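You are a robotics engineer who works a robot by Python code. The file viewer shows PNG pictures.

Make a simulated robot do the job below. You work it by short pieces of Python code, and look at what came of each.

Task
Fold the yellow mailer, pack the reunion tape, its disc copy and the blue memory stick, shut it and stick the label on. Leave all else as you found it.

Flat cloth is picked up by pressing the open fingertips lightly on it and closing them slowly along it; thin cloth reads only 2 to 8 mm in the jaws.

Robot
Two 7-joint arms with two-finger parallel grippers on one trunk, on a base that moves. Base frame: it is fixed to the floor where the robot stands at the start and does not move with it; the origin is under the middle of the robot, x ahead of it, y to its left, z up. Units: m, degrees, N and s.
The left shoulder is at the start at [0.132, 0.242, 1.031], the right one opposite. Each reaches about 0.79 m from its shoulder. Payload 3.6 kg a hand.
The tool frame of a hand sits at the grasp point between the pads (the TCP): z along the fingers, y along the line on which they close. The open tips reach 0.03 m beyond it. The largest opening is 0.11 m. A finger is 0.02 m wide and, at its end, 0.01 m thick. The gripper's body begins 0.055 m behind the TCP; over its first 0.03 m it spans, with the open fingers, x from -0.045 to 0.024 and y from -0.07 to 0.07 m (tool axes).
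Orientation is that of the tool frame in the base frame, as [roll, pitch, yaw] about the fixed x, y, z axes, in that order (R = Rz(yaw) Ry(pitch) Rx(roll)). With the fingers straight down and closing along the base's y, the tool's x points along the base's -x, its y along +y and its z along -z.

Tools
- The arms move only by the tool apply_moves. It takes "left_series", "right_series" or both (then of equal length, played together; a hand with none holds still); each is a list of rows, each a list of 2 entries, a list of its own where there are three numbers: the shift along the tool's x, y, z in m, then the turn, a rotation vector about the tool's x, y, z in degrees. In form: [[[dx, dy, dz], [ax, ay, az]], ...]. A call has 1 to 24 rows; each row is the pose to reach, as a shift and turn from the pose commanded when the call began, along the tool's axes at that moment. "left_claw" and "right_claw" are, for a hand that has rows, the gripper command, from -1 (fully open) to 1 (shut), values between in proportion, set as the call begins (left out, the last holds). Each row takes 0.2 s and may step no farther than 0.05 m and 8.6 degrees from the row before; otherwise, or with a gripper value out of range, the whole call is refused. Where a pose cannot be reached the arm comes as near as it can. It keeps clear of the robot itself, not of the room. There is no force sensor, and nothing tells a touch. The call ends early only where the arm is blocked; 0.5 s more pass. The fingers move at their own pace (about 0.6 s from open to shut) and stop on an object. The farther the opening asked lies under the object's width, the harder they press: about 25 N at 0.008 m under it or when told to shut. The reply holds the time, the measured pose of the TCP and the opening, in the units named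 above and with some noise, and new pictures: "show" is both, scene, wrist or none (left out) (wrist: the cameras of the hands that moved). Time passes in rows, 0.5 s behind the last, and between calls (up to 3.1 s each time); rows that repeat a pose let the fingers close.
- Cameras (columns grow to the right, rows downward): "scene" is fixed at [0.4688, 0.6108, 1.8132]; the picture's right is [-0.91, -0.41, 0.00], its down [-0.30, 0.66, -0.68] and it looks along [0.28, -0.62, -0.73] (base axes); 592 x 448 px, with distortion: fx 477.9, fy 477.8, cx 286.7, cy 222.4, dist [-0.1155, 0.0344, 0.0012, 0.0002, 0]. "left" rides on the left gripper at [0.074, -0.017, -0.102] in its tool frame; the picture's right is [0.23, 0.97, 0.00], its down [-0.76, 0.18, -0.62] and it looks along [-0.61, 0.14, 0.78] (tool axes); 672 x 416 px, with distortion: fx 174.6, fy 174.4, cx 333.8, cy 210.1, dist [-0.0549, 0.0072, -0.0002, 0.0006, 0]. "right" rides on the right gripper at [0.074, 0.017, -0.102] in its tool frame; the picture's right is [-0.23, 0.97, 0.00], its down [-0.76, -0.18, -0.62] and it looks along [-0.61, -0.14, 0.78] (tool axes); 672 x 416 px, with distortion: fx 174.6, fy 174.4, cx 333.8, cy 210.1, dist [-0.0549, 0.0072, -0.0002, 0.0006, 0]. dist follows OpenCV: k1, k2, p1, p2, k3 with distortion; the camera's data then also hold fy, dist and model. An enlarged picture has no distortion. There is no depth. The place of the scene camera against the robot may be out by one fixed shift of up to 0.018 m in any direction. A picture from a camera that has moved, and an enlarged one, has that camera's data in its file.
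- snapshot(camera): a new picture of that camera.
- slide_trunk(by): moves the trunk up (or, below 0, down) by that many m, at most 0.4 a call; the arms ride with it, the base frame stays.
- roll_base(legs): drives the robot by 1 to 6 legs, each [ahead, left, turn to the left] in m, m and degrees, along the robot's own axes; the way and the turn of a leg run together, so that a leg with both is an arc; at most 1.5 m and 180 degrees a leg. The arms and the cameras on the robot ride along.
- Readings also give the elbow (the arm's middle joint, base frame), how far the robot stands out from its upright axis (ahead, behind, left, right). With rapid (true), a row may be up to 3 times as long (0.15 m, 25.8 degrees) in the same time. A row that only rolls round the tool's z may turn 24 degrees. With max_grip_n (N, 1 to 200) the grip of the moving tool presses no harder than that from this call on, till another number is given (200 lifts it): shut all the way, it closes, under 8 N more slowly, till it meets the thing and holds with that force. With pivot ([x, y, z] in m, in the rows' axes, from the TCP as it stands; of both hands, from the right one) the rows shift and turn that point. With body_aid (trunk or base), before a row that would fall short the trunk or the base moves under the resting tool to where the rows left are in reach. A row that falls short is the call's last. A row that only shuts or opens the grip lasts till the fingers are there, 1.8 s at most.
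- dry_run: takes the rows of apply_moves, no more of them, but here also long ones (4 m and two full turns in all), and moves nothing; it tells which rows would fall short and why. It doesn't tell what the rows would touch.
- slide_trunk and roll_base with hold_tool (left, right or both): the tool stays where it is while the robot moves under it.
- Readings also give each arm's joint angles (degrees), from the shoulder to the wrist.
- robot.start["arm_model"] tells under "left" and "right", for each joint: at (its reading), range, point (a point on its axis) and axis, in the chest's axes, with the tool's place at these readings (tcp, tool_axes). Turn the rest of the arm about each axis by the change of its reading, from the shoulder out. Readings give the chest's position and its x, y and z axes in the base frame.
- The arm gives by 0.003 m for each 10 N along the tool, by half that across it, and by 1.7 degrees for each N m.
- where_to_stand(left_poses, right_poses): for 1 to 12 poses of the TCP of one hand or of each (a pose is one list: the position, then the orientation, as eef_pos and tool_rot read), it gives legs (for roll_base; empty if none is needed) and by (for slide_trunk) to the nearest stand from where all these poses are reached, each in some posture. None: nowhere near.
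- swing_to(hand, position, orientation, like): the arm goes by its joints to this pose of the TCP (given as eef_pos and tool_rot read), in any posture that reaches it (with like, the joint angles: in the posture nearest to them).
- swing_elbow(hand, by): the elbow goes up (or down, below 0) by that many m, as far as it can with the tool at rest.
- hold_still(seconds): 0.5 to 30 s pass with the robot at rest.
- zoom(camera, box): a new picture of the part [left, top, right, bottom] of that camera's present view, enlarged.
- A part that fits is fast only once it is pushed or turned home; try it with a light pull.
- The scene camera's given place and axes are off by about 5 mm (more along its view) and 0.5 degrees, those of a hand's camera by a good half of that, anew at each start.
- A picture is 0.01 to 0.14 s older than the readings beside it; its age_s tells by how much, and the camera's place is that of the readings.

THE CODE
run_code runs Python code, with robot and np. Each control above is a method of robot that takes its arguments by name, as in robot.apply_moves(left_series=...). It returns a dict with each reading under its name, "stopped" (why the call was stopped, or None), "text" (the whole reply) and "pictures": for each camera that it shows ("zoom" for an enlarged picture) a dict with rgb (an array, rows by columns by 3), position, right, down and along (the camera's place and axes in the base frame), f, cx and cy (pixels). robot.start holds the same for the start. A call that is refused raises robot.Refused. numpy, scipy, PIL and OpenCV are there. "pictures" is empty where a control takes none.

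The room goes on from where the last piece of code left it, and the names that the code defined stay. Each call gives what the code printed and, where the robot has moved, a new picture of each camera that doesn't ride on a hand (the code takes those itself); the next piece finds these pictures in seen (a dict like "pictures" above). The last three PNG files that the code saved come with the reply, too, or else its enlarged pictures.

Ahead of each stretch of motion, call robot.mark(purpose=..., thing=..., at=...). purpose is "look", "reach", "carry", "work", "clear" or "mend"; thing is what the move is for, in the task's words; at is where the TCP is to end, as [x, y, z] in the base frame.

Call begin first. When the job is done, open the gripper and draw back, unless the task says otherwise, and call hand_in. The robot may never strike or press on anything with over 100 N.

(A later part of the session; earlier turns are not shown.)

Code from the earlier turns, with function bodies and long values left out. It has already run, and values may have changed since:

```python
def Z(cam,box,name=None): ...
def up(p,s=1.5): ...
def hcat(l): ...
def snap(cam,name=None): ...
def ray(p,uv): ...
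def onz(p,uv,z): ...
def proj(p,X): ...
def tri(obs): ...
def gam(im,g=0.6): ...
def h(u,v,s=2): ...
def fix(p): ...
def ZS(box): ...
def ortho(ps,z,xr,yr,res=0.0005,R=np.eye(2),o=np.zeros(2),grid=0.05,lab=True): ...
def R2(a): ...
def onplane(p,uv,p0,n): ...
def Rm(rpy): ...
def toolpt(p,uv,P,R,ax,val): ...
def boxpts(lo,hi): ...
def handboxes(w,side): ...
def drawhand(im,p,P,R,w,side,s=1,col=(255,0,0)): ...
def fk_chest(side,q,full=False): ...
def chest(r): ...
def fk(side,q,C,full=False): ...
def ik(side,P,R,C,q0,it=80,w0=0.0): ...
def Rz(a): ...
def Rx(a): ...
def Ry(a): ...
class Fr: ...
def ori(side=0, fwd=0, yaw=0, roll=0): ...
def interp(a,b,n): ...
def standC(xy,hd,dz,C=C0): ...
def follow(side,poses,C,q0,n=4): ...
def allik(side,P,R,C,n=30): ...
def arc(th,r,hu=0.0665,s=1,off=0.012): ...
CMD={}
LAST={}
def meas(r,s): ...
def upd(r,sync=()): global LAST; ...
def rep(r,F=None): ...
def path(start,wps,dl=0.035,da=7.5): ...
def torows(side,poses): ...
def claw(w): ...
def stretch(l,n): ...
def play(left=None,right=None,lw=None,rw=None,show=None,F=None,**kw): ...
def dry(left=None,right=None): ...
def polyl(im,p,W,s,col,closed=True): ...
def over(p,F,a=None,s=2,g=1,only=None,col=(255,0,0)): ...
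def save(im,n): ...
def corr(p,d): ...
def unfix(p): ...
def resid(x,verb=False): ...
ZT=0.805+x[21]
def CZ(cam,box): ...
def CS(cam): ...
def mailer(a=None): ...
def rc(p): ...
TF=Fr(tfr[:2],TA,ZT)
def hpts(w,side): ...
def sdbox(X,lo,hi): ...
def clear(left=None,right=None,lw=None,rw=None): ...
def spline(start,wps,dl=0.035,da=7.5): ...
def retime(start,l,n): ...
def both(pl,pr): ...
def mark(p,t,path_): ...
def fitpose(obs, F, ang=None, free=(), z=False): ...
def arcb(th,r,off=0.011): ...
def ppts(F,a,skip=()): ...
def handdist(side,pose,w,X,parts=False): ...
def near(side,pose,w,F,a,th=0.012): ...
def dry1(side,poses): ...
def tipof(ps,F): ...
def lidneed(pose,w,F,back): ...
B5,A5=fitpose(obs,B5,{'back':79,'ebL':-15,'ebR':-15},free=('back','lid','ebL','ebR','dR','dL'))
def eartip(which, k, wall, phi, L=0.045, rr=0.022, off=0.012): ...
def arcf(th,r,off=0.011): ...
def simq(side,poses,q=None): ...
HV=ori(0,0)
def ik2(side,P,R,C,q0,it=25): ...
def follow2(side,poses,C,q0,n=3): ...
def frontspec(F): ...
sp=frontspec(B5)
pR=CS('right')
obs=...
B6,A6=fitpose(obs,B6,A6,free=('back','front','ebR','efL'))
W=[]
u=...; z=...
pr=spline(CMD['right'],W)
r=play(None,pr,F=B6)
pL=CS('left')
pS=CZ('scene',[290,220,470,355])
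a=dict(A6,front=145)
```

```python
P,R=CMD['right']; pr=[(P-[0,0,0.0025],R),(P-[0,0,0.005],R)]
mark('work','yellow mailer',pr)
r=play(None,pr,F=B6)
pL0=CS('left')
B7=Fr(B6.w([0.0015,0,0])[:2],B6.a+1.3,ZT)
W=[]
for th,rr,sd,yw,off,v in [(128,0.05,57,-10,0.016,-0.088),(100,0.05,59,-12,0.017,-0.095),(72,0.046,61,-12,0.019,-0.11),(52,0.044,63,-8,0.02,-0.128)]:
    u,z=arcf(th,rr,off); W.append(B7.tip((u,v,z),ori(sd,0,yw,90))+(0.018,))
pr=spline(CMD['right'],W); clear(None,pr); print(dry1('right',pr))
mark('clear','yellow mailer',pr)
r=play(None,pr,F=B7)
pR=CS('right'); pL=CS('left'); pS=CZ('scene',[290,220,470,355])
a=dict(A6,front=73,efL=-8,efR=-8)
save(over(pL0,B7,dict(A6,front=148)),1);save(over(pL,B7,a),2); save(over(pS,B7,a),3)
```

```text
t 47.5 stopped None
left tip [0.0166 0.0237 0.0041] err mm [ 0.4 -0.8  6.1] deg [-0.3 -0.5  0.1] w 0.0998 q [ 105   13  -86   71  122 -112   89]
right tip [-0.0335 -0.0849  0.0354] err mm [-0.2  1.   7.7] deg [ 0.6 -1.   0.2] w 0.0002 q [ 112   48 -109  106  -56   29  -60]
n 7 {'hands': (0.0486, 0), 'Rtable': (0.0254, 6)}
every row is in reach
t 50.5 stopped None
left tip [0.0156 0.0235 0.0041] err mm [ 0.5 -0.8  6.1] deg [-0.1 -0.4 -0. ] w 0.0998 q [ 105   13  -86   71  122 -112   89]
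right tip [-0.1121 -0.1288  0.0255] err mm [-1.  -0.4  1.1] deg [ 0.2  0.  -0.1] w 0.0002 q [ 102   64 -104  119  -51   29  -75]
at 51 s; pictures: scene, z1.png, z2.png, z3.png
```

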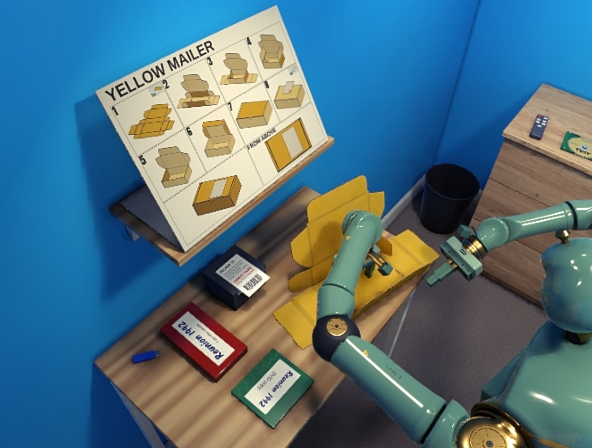

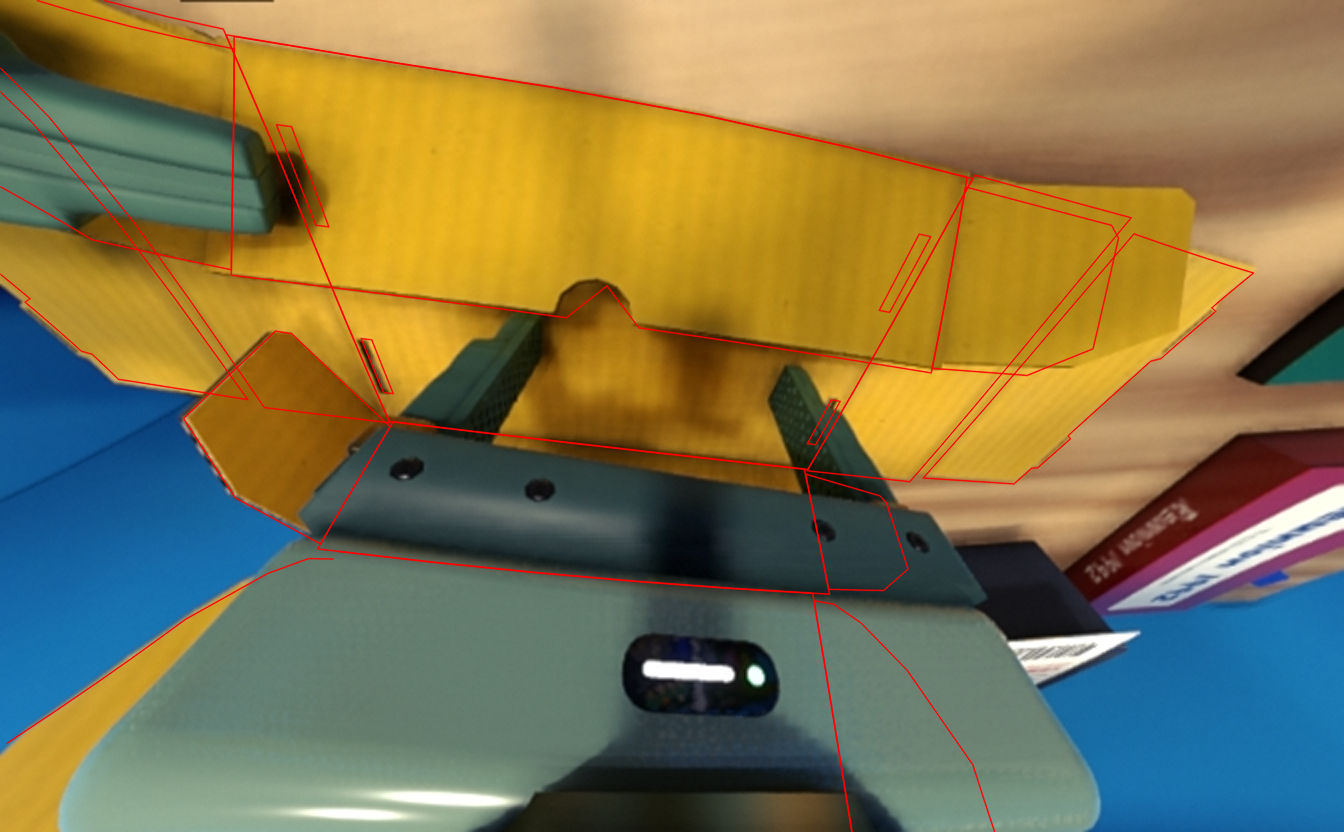

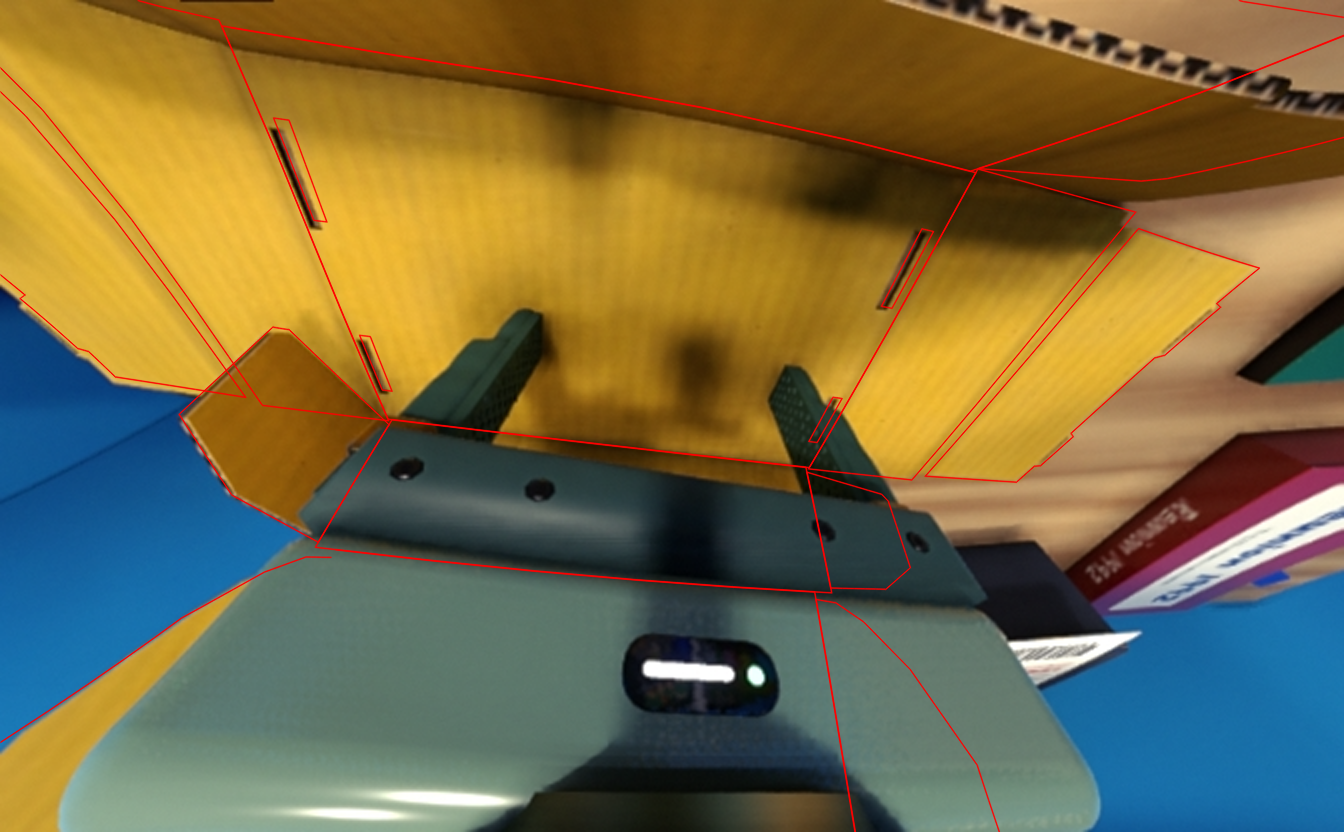

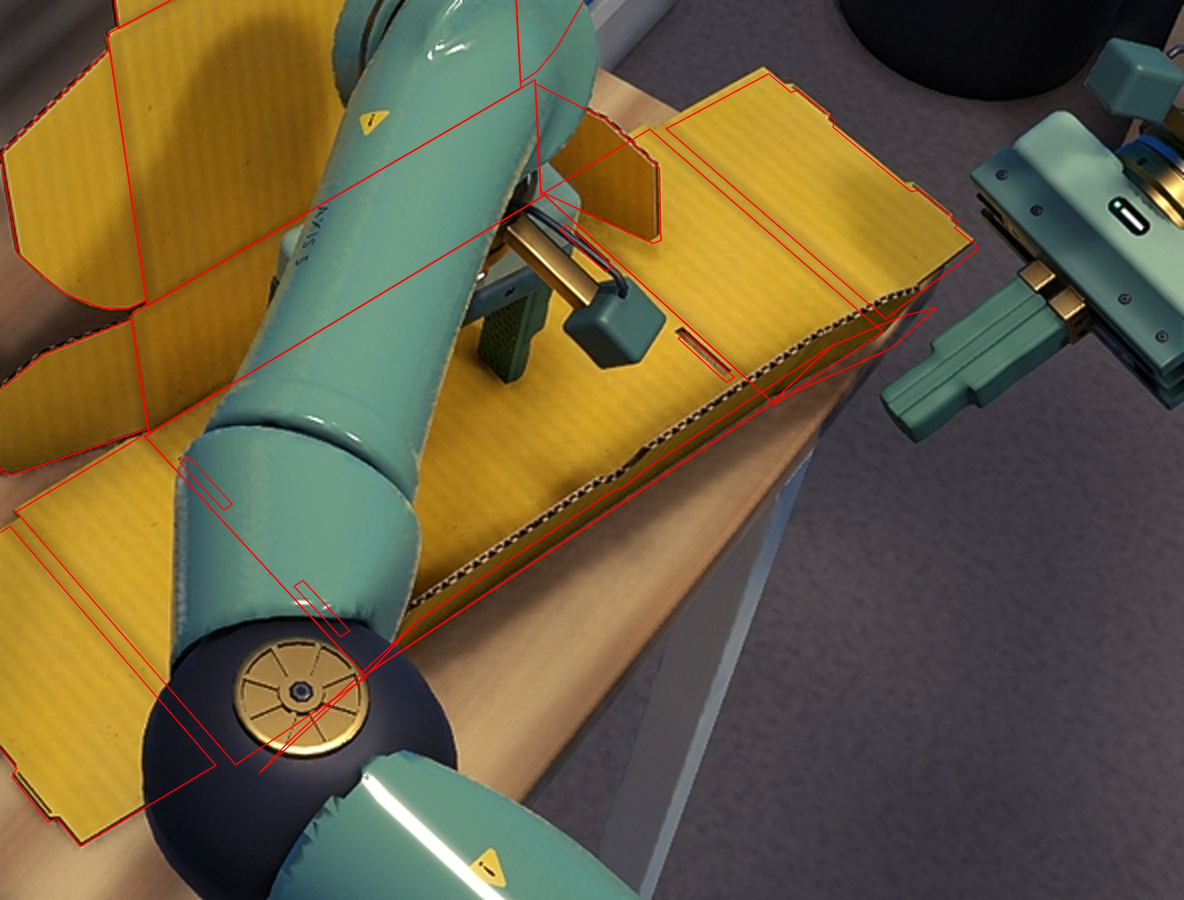

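```python
obs=[(pS,h(764,67),'iRf'),(pS,h(81,843),'iLn'),(pS,h(973,242),'iRn'),(pS,h(703,352),'sRn'),(pL,h(1253,269),'iLn'),(pL,h(373,366),'sRf'),(pL,h(295,178),'sRn'),(pL,h(902,269),'sLn'),(pS,h(657,165),('ebR',3)),(pL,h(184,418),('ebR',3)),(pS,h(2,151),('dL',5)),(pS,h(108,36),('lid',2)),
(pS,h(645,449),('front',2)),(pS,h(597,482),('front',4)),(pS,h(941,268),('efR',3)),(pL,h(1268,101),('front',5))]
B7,A7=fitpose(obs,B7,dict(A6,front=85),free=('back','front','ebR','efR'))
wl=A7['front']
spec=[(5,wl,63,-6,0.016,0.04,0.024),(45,wl,60,-2,0.012,0.043,0.022),(85,wl,58,4,0.008,0.044,0.021),(122,wl,56,10,0.008,0.044,0.020),(160,wl-2,54,16,0.008,0.044,0.020)]
W1=[B7.tip(eartip(-1,-1,w_,phi,L,rr,off),ori(sd,0,yw,90))+(0.016,) for phi,w_,sd,yw,off,L,rr in spec]
for s_,w in zip(spec,W1): print(s_[0],tipof(w,B7),near('right',w,0,B7,dict(A7,efR=s_[0]),0.008))
pr=spline(CMD['right'],W1); clear(None,pr); print(dry1('right',pr))
```

```text
shift [ 0.0016 -0.0021  0.    ] yaw -28.87 {'back': np.float64(75.7), 'front': np.float64(78.8), 'ebR': np.float64(82.9), 'efR': np.float64(-4.5)} res [ 1.   0.3  1.3 -0.4  1.9 -0.4  1.2 -0.3  0.1 -0.6  0.2  0.8  0.8  0.7 -1.1  1.1 -0.3  0.1 -0.3 -0.   0.4  0.2  0.7 -1.7 -0.4 -1.8  2.4 -4.  -7.2  6.   2.5
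 -0.3]
5 [-0.0855 -0.149   0.0231] ['f-efR 1']
45 [-0.0514 -0.1467  0.0278] ['f-efR 1']
85 [-0.0304 -0.1196  0.031 ] ['f-efR 1']
122 [-0.0317 -0.0913  0.0297] ['f-efR 0']
160 [-0.0512 -0.0692  0.0266] ['f-efR -2']
n 11 {'hands': (0.0443, 9), 'Rtable': (0.0145, 1)}
every row is in reach
at 51 s; pictures: scene
```

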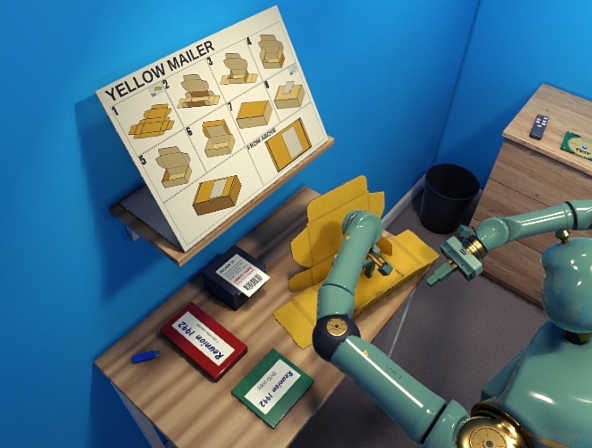

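```python
mark('work','yellow mailer',pr)
r=play(None,pr,F=B7)
pR=CS('right'); pL=CS('left'); pS=CZ('scene',[340,215,460,305])
a=dict(A7,efR=160)
save(over(pL,B7,a),2); save(over(pS,B7,a),3)
print([B7.b(TF.w(q)) for q in ([0,0,0],[0.463,0,0],[0,0.3,0])])
```

```text
t 53.2 stopped None
left tip [0.0141 0.0254 0.0041] err mm [ 0.4 -0.8  6.1] deg [-0.1 -0.4 -0. ] w 0.0998 q [ 105   13  -86   71  122 -112   89]
right tip [-0.0494 -0.0684  0.0256] err mm [ 2.1 -0.3 -1.1] deg [ 0.1 -0.1  0.3] w 0.0002 q [ 106   36 -100   85  -54   67  -99]
[array([-0.0612, -0.2218,  0.    ]), array([ 0.3883, -0.1108,  0.    ]), array([-0.1331,  0.0695,  0.    ])]
at 53 s; pictures: scene, z2.png, z3.png
```

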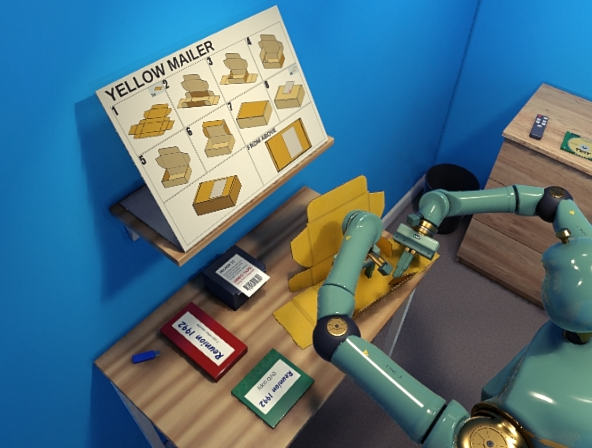

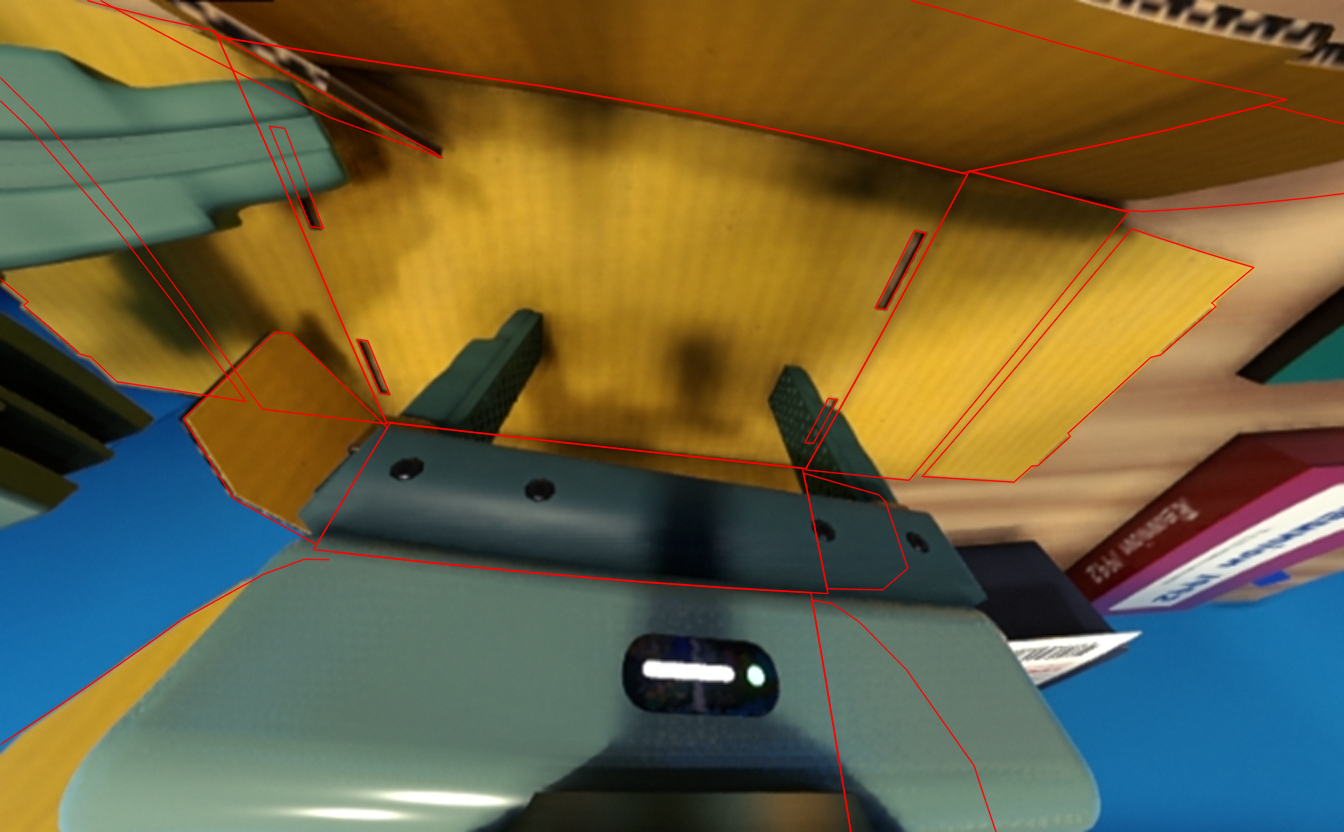

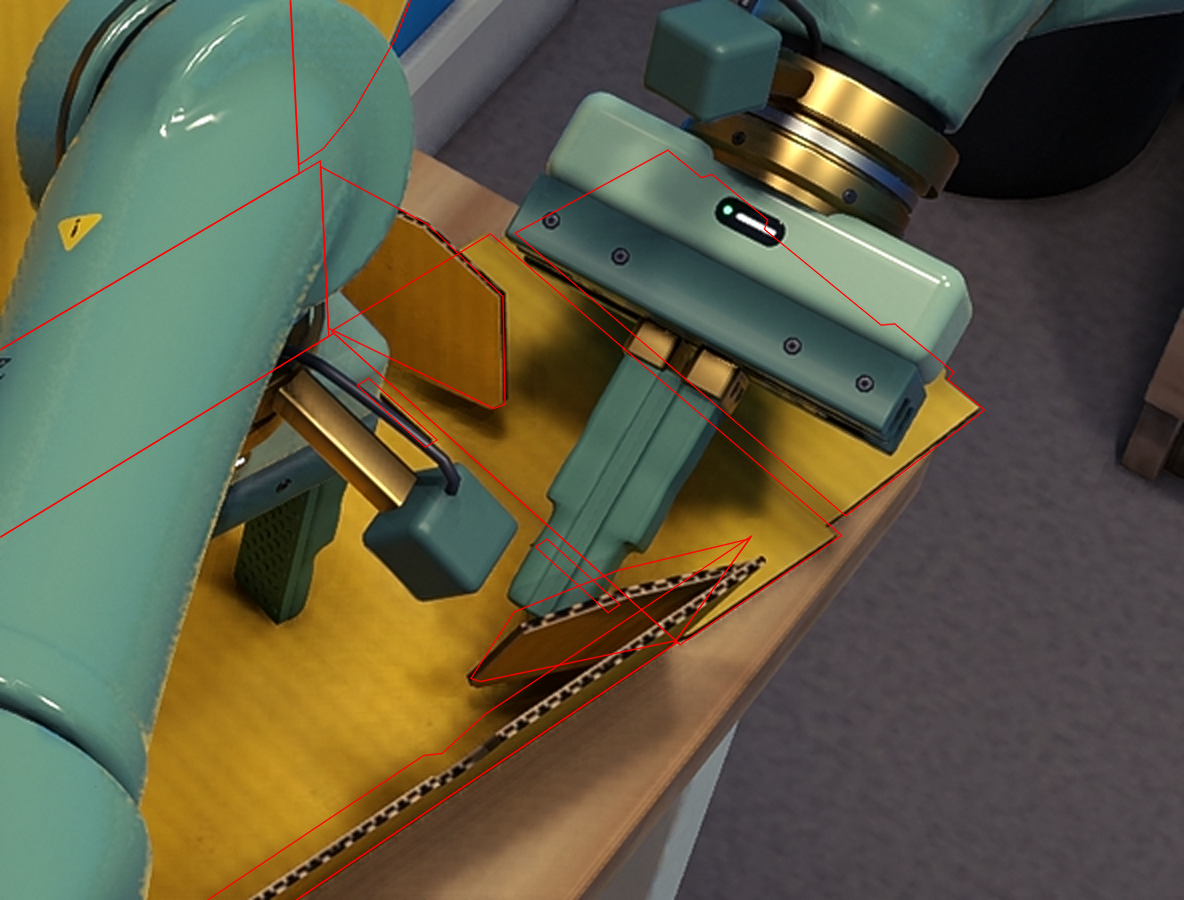

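```python
def sidepose(F,k,alpha,pt,w,ref,u=0.0,roll=0):
    # k=-1 right, +1 left. pt=(s inward of the outer wall, z); ref: 'C' outer corner of upper finger, 'U' its pad corner, 'L' pad corner of lower finger, 'M' middle
    a=np.radians(alpha); y=np.array([np.cos(a),np.sin(a)])
    m=np.array(pt)-y*{'C':w/2+0.01,'U':w/2,'L':-w/2,'M':0}[ref]
    return F.tip((u,k*(0.110-m[0]),m[1]),ori(-k*alpha,0,0,roll))
WS=0.04
def sideplan(F,k,u=0.0):
    S=[(58,(-0.101,0.004),'C',(3,0)),(58,(-0.098,0.031),'C',(15,7)),(58,(-0.080,0.067),'C',(35,17)),(55,(-0.036,0.096),'C',(60,32)),(48,(0.003,0.099),'C',(78,44)),(36,(-0.003,0.056),'L',(90,60)),(22,(-0.001,0.047),'L',(90,86)),(10,(-0.0005,0.037),'L',(90,112)),(0,(-0.0005,0.029),'L',(90,131))]
    return [(sidepose(F,k,al,pt,WS,ref,u),sh) for al,pt,ref,sh in S]
A7.update(front=76,efR=80)
sp=sideplan(B7,-1,-0.002)
hook=sidepose(B7,-1,58,(-0.103,-0.027),WS,'C',-0.002)
hold=B7.tip((0.0,0.062,-0.002),HV)
for w,(o_,psi) in sp:
    print(o_,psi,tipof(w,B7),near('right',w,WS,B7,dict(A7,oR=o_,s1R=psi/2,s2R=psi/2,efR=90,ebR=90),0.008)); clear([hold],[w],0.04,WS)
print(near('right',hook,WS,B7,A7)); clear(None,[hook],None,WS)
Wa=[B7.tip((-0.028,-0.098,0.032),ori(55,0,12,90))+(0.02,),B7.tip((-0.018,-0.14,0.045),ori(55,0,6,85))+(0.025,)]
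Wb=[B7.tip((-0.008,-0.22,0.065),ori(54,0,0,35)),sidepose(B7,-1,56,(-0.15,0.03),WS,'C',-0.002,5),sidepose(B7,-1,58,(-0.143,-0.018),WS,'C',-0.002)+(0.025,),hook+(0.02,)]
pr=spline(CMD['right'],Wa+Wb); print(dry1('right',pr))
o=follow2('right',pr+[w for w,_ in sp],chest(LAST),LAST['right_joint angles'],1)
for ps,(q,e) in zip(pr+[w for w,_ in sp],o): print(tipof(ps,B7).round(3),q.round(0),round(e,3))
```

```text
3 0 [-0.002  -0.2269 -0.0214] ['f-iR -4']
n 1 {'Ltable': (-0.002, 0), 'Rtable': (0.0042, 0)}
15 7 [-0.002  -0.2239  0.0056] ['f-iR -5']
n 1 {'Ltable': (-0.002, 0), 'Rtable': (0.0228, 0)}
35 17 [-0.002  -0.2059  0.0416] ['f-iR 4']
n 1 {'Ltable': (-0.002, 0), 'Rtable': (0.02, 0)}
60 32 [-0.002  -0.1632  0.0714] ['f-iR 4']
n 1 {'Ltable': (-0.002, 0), 'Rtable': (0.0469, 0)}
78 44 [-0.002  -0.1271  0.0767] ['f-iR 3']
n 1 {'Ltable': (-0.002, 0)}
90 60 [-0.002  -0.0968  0.0678] ['f-efR 7', 'f-oR 3', 'f-iR -4']
n 1 {'Ltable': (-0.002, 0)}
90 86 [-0.002  -0.0925  0.0545] ['f-efR 5', 'f-ebR 7', 'f-oR 1', 'f-iR -4']
n 1 {'Ltable': (-0.002, 0), 'Rtable': (0.0433, 0)}
90 112 [-0.002  -0.0908  0.0405] ['f-efR 3', 'f-ebR 4', 'f-oR 1', 'f-iR -4']
n 1 {'Ltable': (-0.002, 0), 'Rtable': (0.0353, 0)}
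90 131 [-0.002  -0.0905  0.029 ] ['f-efR 3', 'f-ebR 3', 'f-oR 1', 'f-iR -5']
n 1 {'hands': (0.0326, 0), 'Ltable': (-0.002, 0), 'Rtable': (0.029, 0)}
['f-iR 4']
n 1 {'Rtable': (0.0033, 0)}
right hand would fall short: row 14, 15, 16, 17, 18, 19, 20, 21 (row 14: joint 7 at its end (1 is at the shoulder); short by 0.006 m and 2.0 degrees; another posture of the arm reaches the last pose; with body_aid the robot looks for a place from which the rows are in reach)
[-0.039 -0.081  0.028] [104.  37. -98.  83. -56.  68. -98.] 0.0
[-0.03  -0.096  0.031] [103.  39. -96.  82. -57.  70. -99.] 0.0
[-0.022 -0.114  0.037] [ 102.   41.  -94.   82.  -58.   71. -100.] 0.0
[-0.019 -0.136  0.044] [ 102.   45.  -92.   84.  -60.   71. -100.] 0.0
[-0.016 -0.15   0.048] [ 101.   48.  -90.   85.  -62.   70. -101.] 0.0
[-0.014 -0.163  0.052] [ 100.   49.  -88.   86.  -63.   71. -105.] 0.0
[-0.012 -0.174  0.056] [  99.   51.  -86.   86.  -65.   72. -111.] 0.0
[-0.011 -0.184  0.059] [  98.   52.  -83.   86.  -67.   74. -119.] 0.0
[-0.01  -0.194  0.062] [  97.   52.  -81.   85.  -68.   76. -128.] 0.0
[-0.01  -0.203  0.064] [  96.   53.  -79.   84.  -70.   78. -137.] 0.0
[-0.009 -0.214  0.065] [  95.   54.  -77.   84.  -71.   80. -145.] 0.0
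[-0.007 -0.225  0.064] [  94.   54.  -75.   83.  -72.   82. -153.] 0.0
[-0.006 -0.241  0.057] [  91.   55.  -73.   81.  -73.   85. -164.] 0.0
[-0.004 -0.257  0.043] [  76.   51.  -50.   80.  -90.   95. -171.] 0.005
[-0.003 -0.27   0.027] [  76.   58.  -57.   83.  -82.   84. -171.] 0.034
[-0.002 -0.276  0.009] [  73.   60.  -55.   85.  -82.   79. -171.] 0.053
[-0.002 -0.276 -0.011] [  69.   60.  -55.   87.  -83.   74. -171.] 0.066
[-0.002 -0.272 -0.035] [  65.   60.  -54.   87.  -83.   70. -171.] 0.078
[-0.002 -0.266 -0.046] [  64.   60.  -54.   87.  -83.   68. -171.] 0.082
[-0.002 -0.251 -0.051] [  63.   58.  -54.   86.  -84.   68. -171.] 0.081
[-0.002 -0.229 -0.052] [  63.   55.  -53.   86.  -85.   68. -171.] 0.073
[-0.002 -0.227 -0.021] [  66.   56.  -52.   87.  -85.   72. -171.] 0.066
[-0.002 -0.224  0.006] [  68.   56.  -52.   88.  -84.   74. -171.] 0.058
[-0.002 -0.206  0.042] [  73.   53.  -51.   88.  -85.   79. -171.] 0.041
[-0.002 -0.163  0.071] [  82.   45.  -55.   87.  -90.   85. -171.] 0.007
[-0.002 -0.127  0.077] [  89.   40.  -61.   87.  -95.   86. -165.] 0.0
[-0.002 -0.097  0.068] [  98.   34.  -71.   86. -103.   88. -157.] 0.0
[-0.002 -0.092  0.054] [ 106.   28.  -82.   84. -108.   94. -153.] 0.0
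[-0.002 -0.091  0.04 ] [ 113.   22.  -92.   80. -110.   98. -152.] 0.0
[-0.002 -0.09   0.029] [ 117.   15. -101.   76. -111.  101. -152.] 0.0
at 53 s; pictures: scene
```

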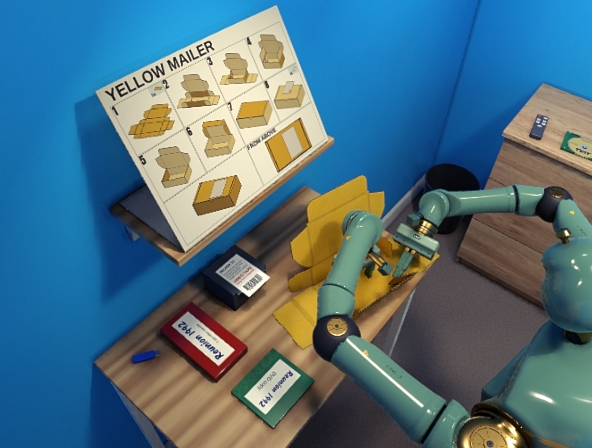

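```python
def sidepose(F,k,alpha,pt,w,ref,u=0.0,roll=0):
    Rb=ori(-k*alpha,0,0,roll); yy={'C':w/2+0.01,'U':w/2,'L':-w/2,'M':0}[ref]*(-k)
    return F.tip(np.array([u,k*(0.110-pt[0]),pt[1]])-Rb[:,1]*yy,Rb)
def sideplan(F,k,u=0.0,rolls=(36,30,22,10,0,0,0,0,0)):
    S=[(58,(-0.102,0.0),'C',(3,0)),(58,(-0.098,0.028),'C',(15,7)),(58,(-0.080,0.065),'C',(35,17)),(55,(-0.036,0.096),'C',(60,32)),(48,(0.003,0.100),'C',(78,44)),(36,(-0.004,0.058),'L',(90,60)),(22,(-0.0015,0.049),'L',(90,86)),(10,(-0.001,0.039),'L',(90,112)),(0,(-0.001,0.031),'L',(90,131))]
    return [(sidepose(F,k,al,pt,WS,ref,u,ro),sh) for (al,pt,ref,sh),ro in zip(S,rolls)]
sp=sideplan(B7,-1,-0.002)
hook=sidepose(B7,-1,58,(-0.104,-0.031),WS,'C',0.002,42)
print(near('right',hook,WS,B7,A7)); clear(None,[hook],None,WS)
for w,(o_,psi) in sp[:4]: clear(None,[w],None,WS)
Wb=[B7.tip((-0.01,-0.22,0.06),ori(55,0,0,62)),sidepose(B7,-1,57,(-0.15,0.025),WS,'C',0,48),sidepose(B7,-1,58,(-0.143,-0.022),WS,'C',0,45)+(0.025,),hook+(0.02,)]
pr=spline(CMD['right'],Wa+Wb); print(dry1('right',pr+[w for w,_ in sp]))
for ps in pr: print(tipof(ps,B7).round(3),near('right',ps,WS,B7,A7,0.008))
```

```text
['f-iR 3']
n 1 {'Rtable': (0.0024, 0)}
n 1 {'Rtable': (0.0025, 0)}
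n 1 {'Rtable': (0.0124, 0)}
n 1 {'Rtable': (0.0181, 0)}
n 1 {'Rtable': (0.0462, 0)}
every row is in reach
[-0.039 -0.082  0.028] ['f-front 7', 'f-efR -6']
[-0.029 -0.097  0.032] ['f-efR -5', 'f-ebR 1']
[-0.022 -0.115  0.037] ['f-efR 0', 'f-ebR 2']
[-0.018 -0.137  0.044] []
[-0.014 -0.163  0.051] []
[-0.011 -0.191  0.057] []
[-0.01  -0.217  0.06 ] []
[-0.014 -0.243  0.049] []
[-0.021 -0.267  0.022] []
[-0.022 -0.271 -0.003] []
[-0.022 -0.268 -0.028] []
[-0.021 -0.263 -0.042] []
[-0.02  -0.248 -0.048] []
[-0.018 -0.226 -0.05 ] ['f-iR 3']
at 53 s; pictures: scene
```

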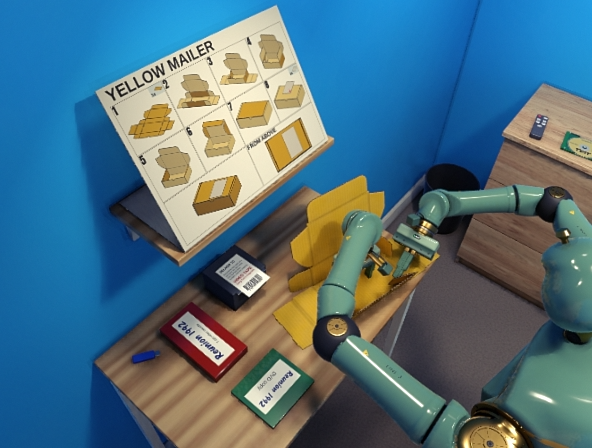

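```python
hook=sidepose(B7,-1,58,(-0.108,-0.031),WS,'C',0.002,42)
Wb[-1]=hook+(0.02,)
pr=spline(CMD['right'],Wa+Wb)
pr1,pr2=pr[:5],pr[5:]
l0=CMD['left']; t0=tipof(l0,B7)
pl1=[l0]*4+[(l0[0]+[0,0,0.013],l0[1])]
mark('clear','yellow mailer',pr1)
r=play(pl1,pr1,F=B7)
pl2=spline(CMD['left'],[B7.tip((0.007,0.045,0.016),HV)+(0.012,),B7.tip((0.0,0.062,0.010),HV)+(0.012,),B7.tip((0.0,0.062,-0.002),HV)+(0.005,)])
mark('reach','yellow mailer',pr2)
r=play(pl2,pr2,0.04,WS,F=B7)
pR=CS('right'); pL=CS('left'); pS=CZ('scene',[320,200,470,312])
save(over(pR,B7,A7,g=.7),1);save(over(pL,B7,A7),2); save(over(pS,B7,A7),3)
```

```text
t 55.3 stopped None
left tip [0.0133 0.0256 0.0111] err mm [-0.1 -0.2  0.1] deg [-0.2 -0.1 -0.1] w 0.0998 q [ 106   13  -86   71  124 -112   90]
right tip [-0.0137 -0.1603  0.05  ] err mm [ 0.8 -0.1 -0.1] deg [ 0.1 -0.   0.1] w 0.0002 q [ 107   48  -99   85  -54   68 -106]
t 57.6 stopped None
left tip [0.0002 0.0607 0.0032] err mm [-0.6 -1.2  5.2] deg [-0.2 -0.3 -0.4] w 0.0409 q [ 106   20  -87   80  123 -111   94]
right tip [-0.0194 -0.2288 -0.0505] err mm [-0.6  1.5 -0.5] deg [-0.1 -0.   0.2] w 0.0399 q [  91   53  -94   76  -51   70 -163]
at 58 s; pictures: scene, z1.png, z2.png, z3.png
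```

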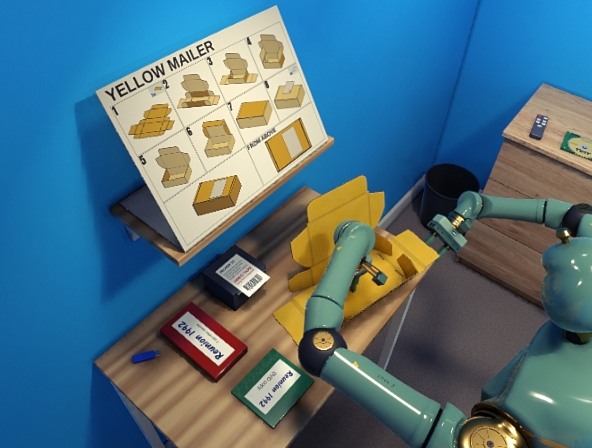

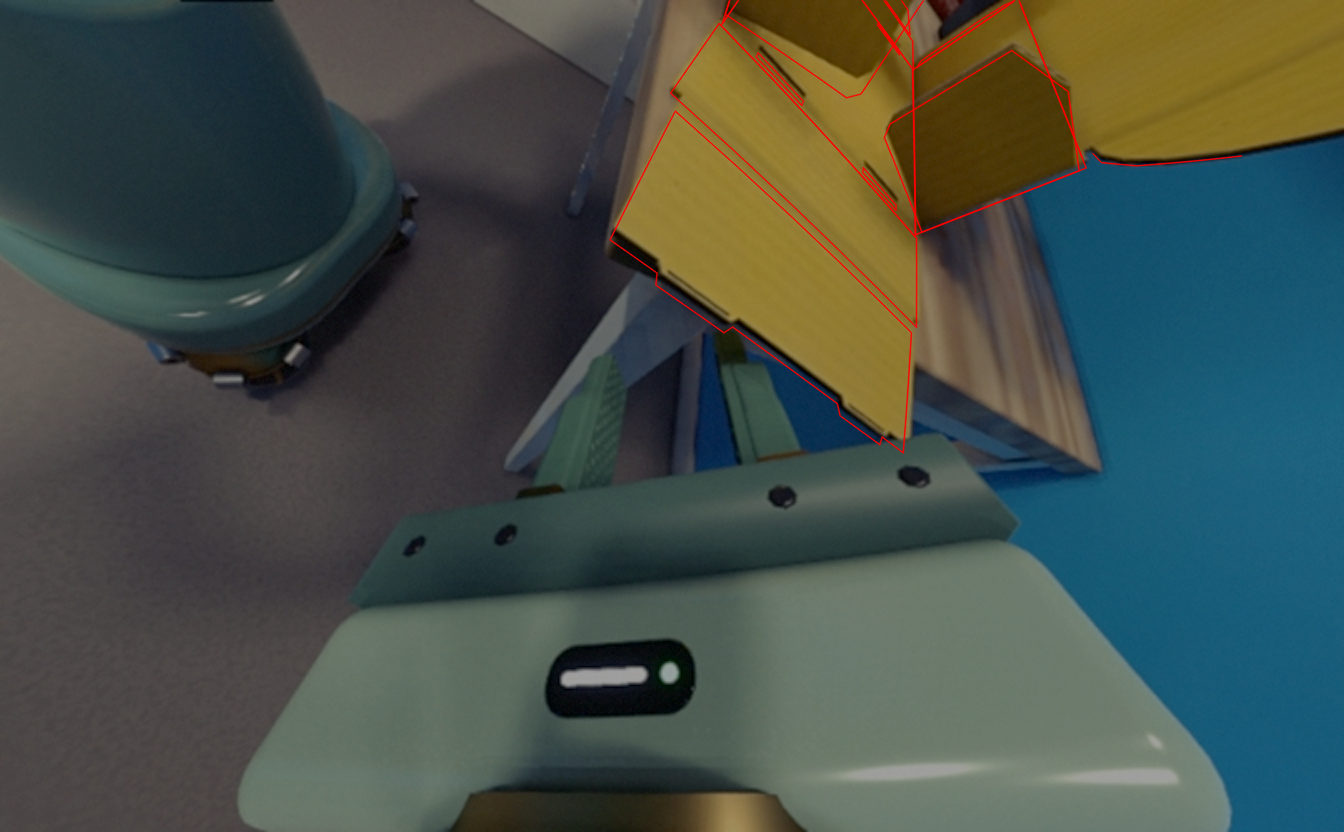

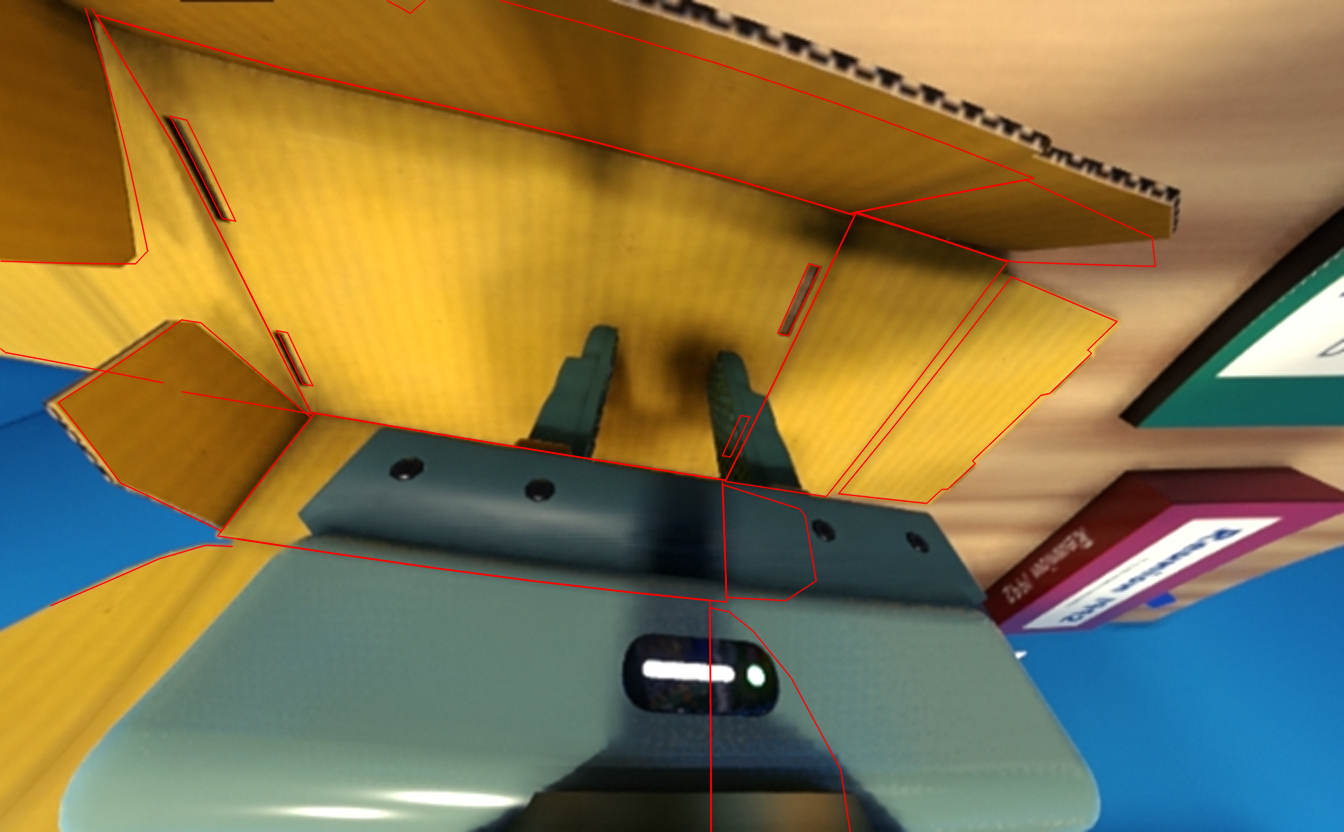

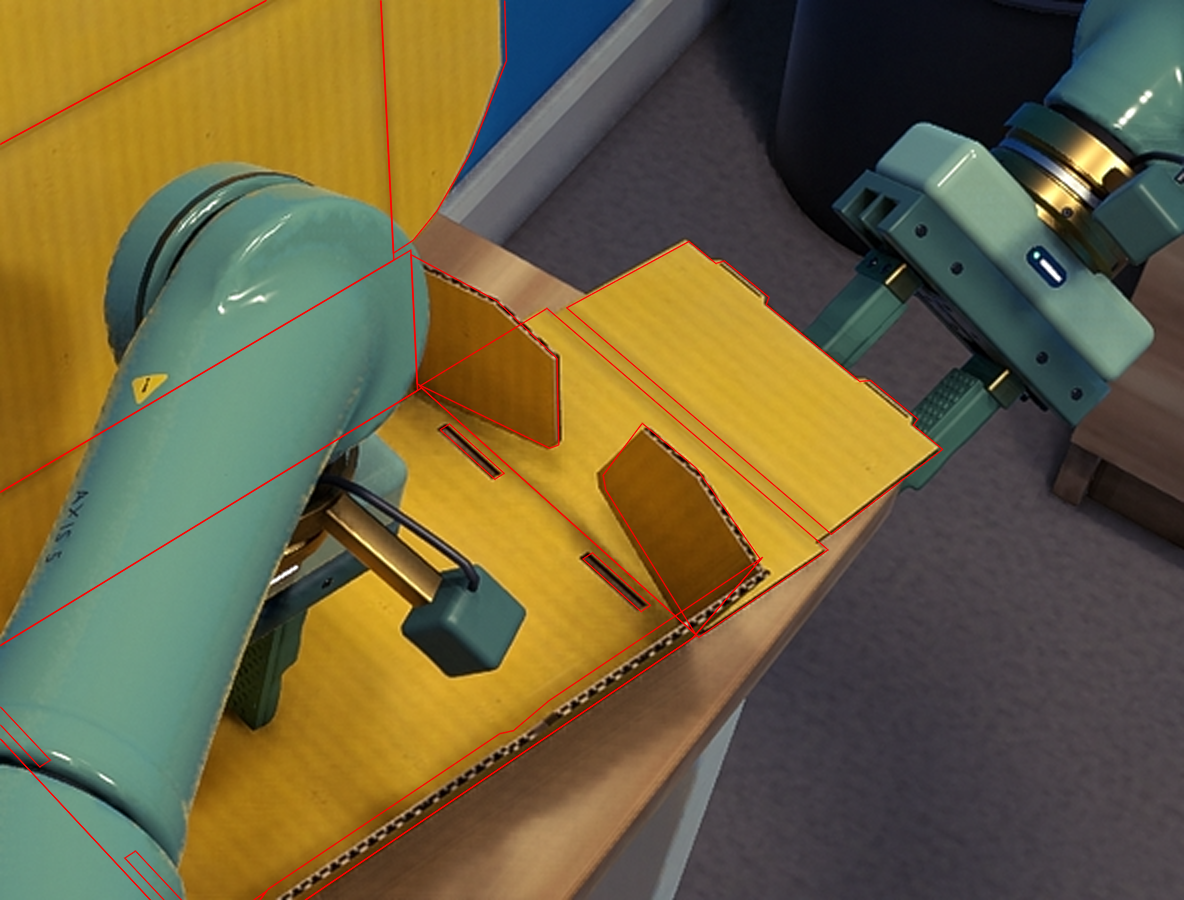

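```python
A7.update(front=72)
sp=sideplan(B7,-1,-0.002)
sp[0]=(sidepose(B7,-1,58,(-0.106,0.0),WS,'C',0.0,37),(3,0))
pr=spline(CMD['right'],[w+(0.018,) for w,_ in sp[:5]]); clear(None,pr); print(dry1('right',pr))
mark('work','yellow mailer',pr)
r=play(None,pr,F=B7)
pR=CS('right'); pL=CS('left'); pS=CZ('scene',[320,190,470,302])
a=dict(A7,oR=78,s1R=22,s2R=22,efR=85,ebR=85)
save(over(pR,B7,a,g=.7),1);save(over(pL,B7,a),2); save(over(pS,B7,a),3)
```

```text
n 11 {'Rtable': (0.0053, 0)}
every row is in reach
t 60.8 stopped None
left tip [0.0002 0.0607 0.0032] err mm [-0.6 -1.1  5.2] deg [-0.3 -0.4 -0.5] w 0.0409 q [ 106   20  -87   80  123 -111   94]
right tip [-0.0025 -0.1272  0.0786] err mm [-0.5  0.   0.8] deg [ 0.1 -0.2  0.1] w 0.0402 q [ 109   44  -92   87  -68   68 -168]
at 61 s; pictures: scene, z1.png, z2.png, z3.png
```

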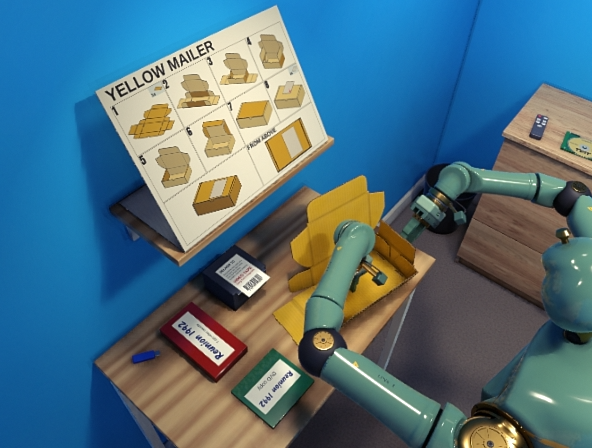

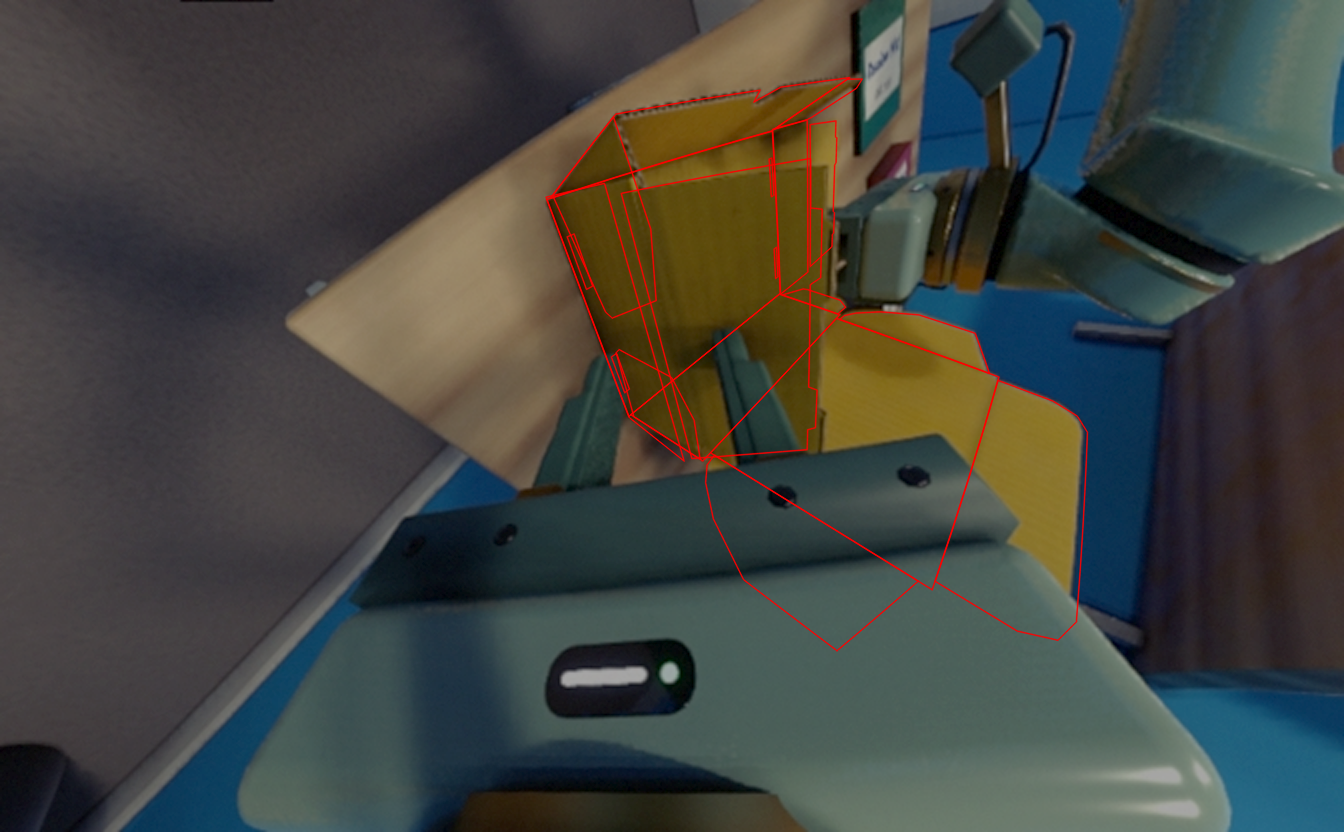

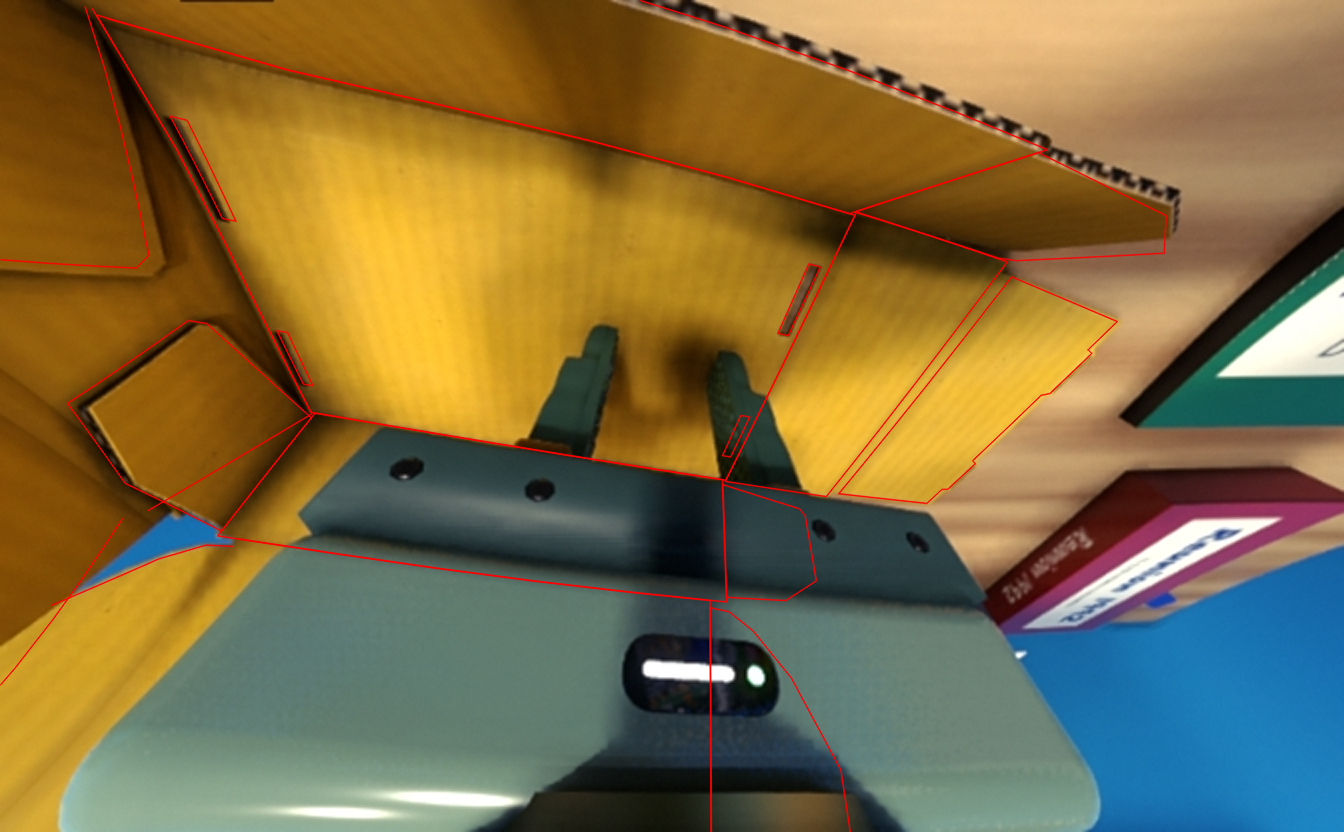

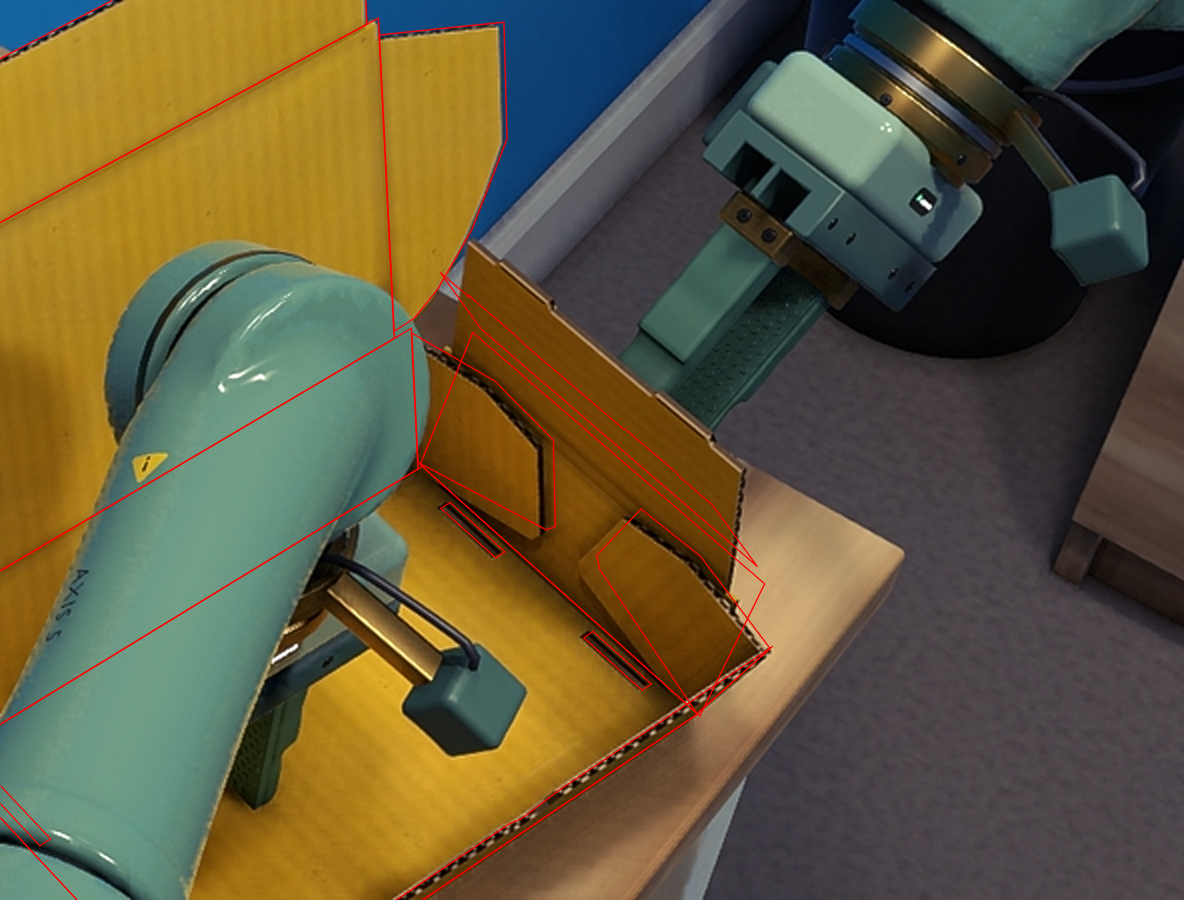

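```python
pr=spline(CMD['right'],[sp[5][0]+(0.008,)]); print(dry1('right',pr))
mark('work','yellow mailer',pr)
r=play(None,pr,F=B7)
pR=CS('right'); pL=CS('left'); pS=CZ('scene',[350,205,450,280])
a=dict(A7,oR=90,s1R=30,s2R=30,efR=90,ebR=90)
save(over(pR,B7,a,g=.7),1);save(over(pL,B7,a),2); save(over(pS,B7,a),3)
```

```text
every row is in reach
t 62.2 stopped None
left tip [0.0002 0.0607 0.0032] err mm [-0.6 -1.2  5.2] deg [-0.2 -0.3 -0.4] w 0.0409 q [ 106   20  -87   80  123 -111   94]
right tip [-0.001  -0.0992  0.0694] err mm [ 0.2 -1.7 -0.4] deg [ 0.1  0.  -0. ] w 0.0394 q [ 117   36 -100   86  -76   70 -158]
at 62 s; pictures: scene, z1.png, z2.png, z3.png
```

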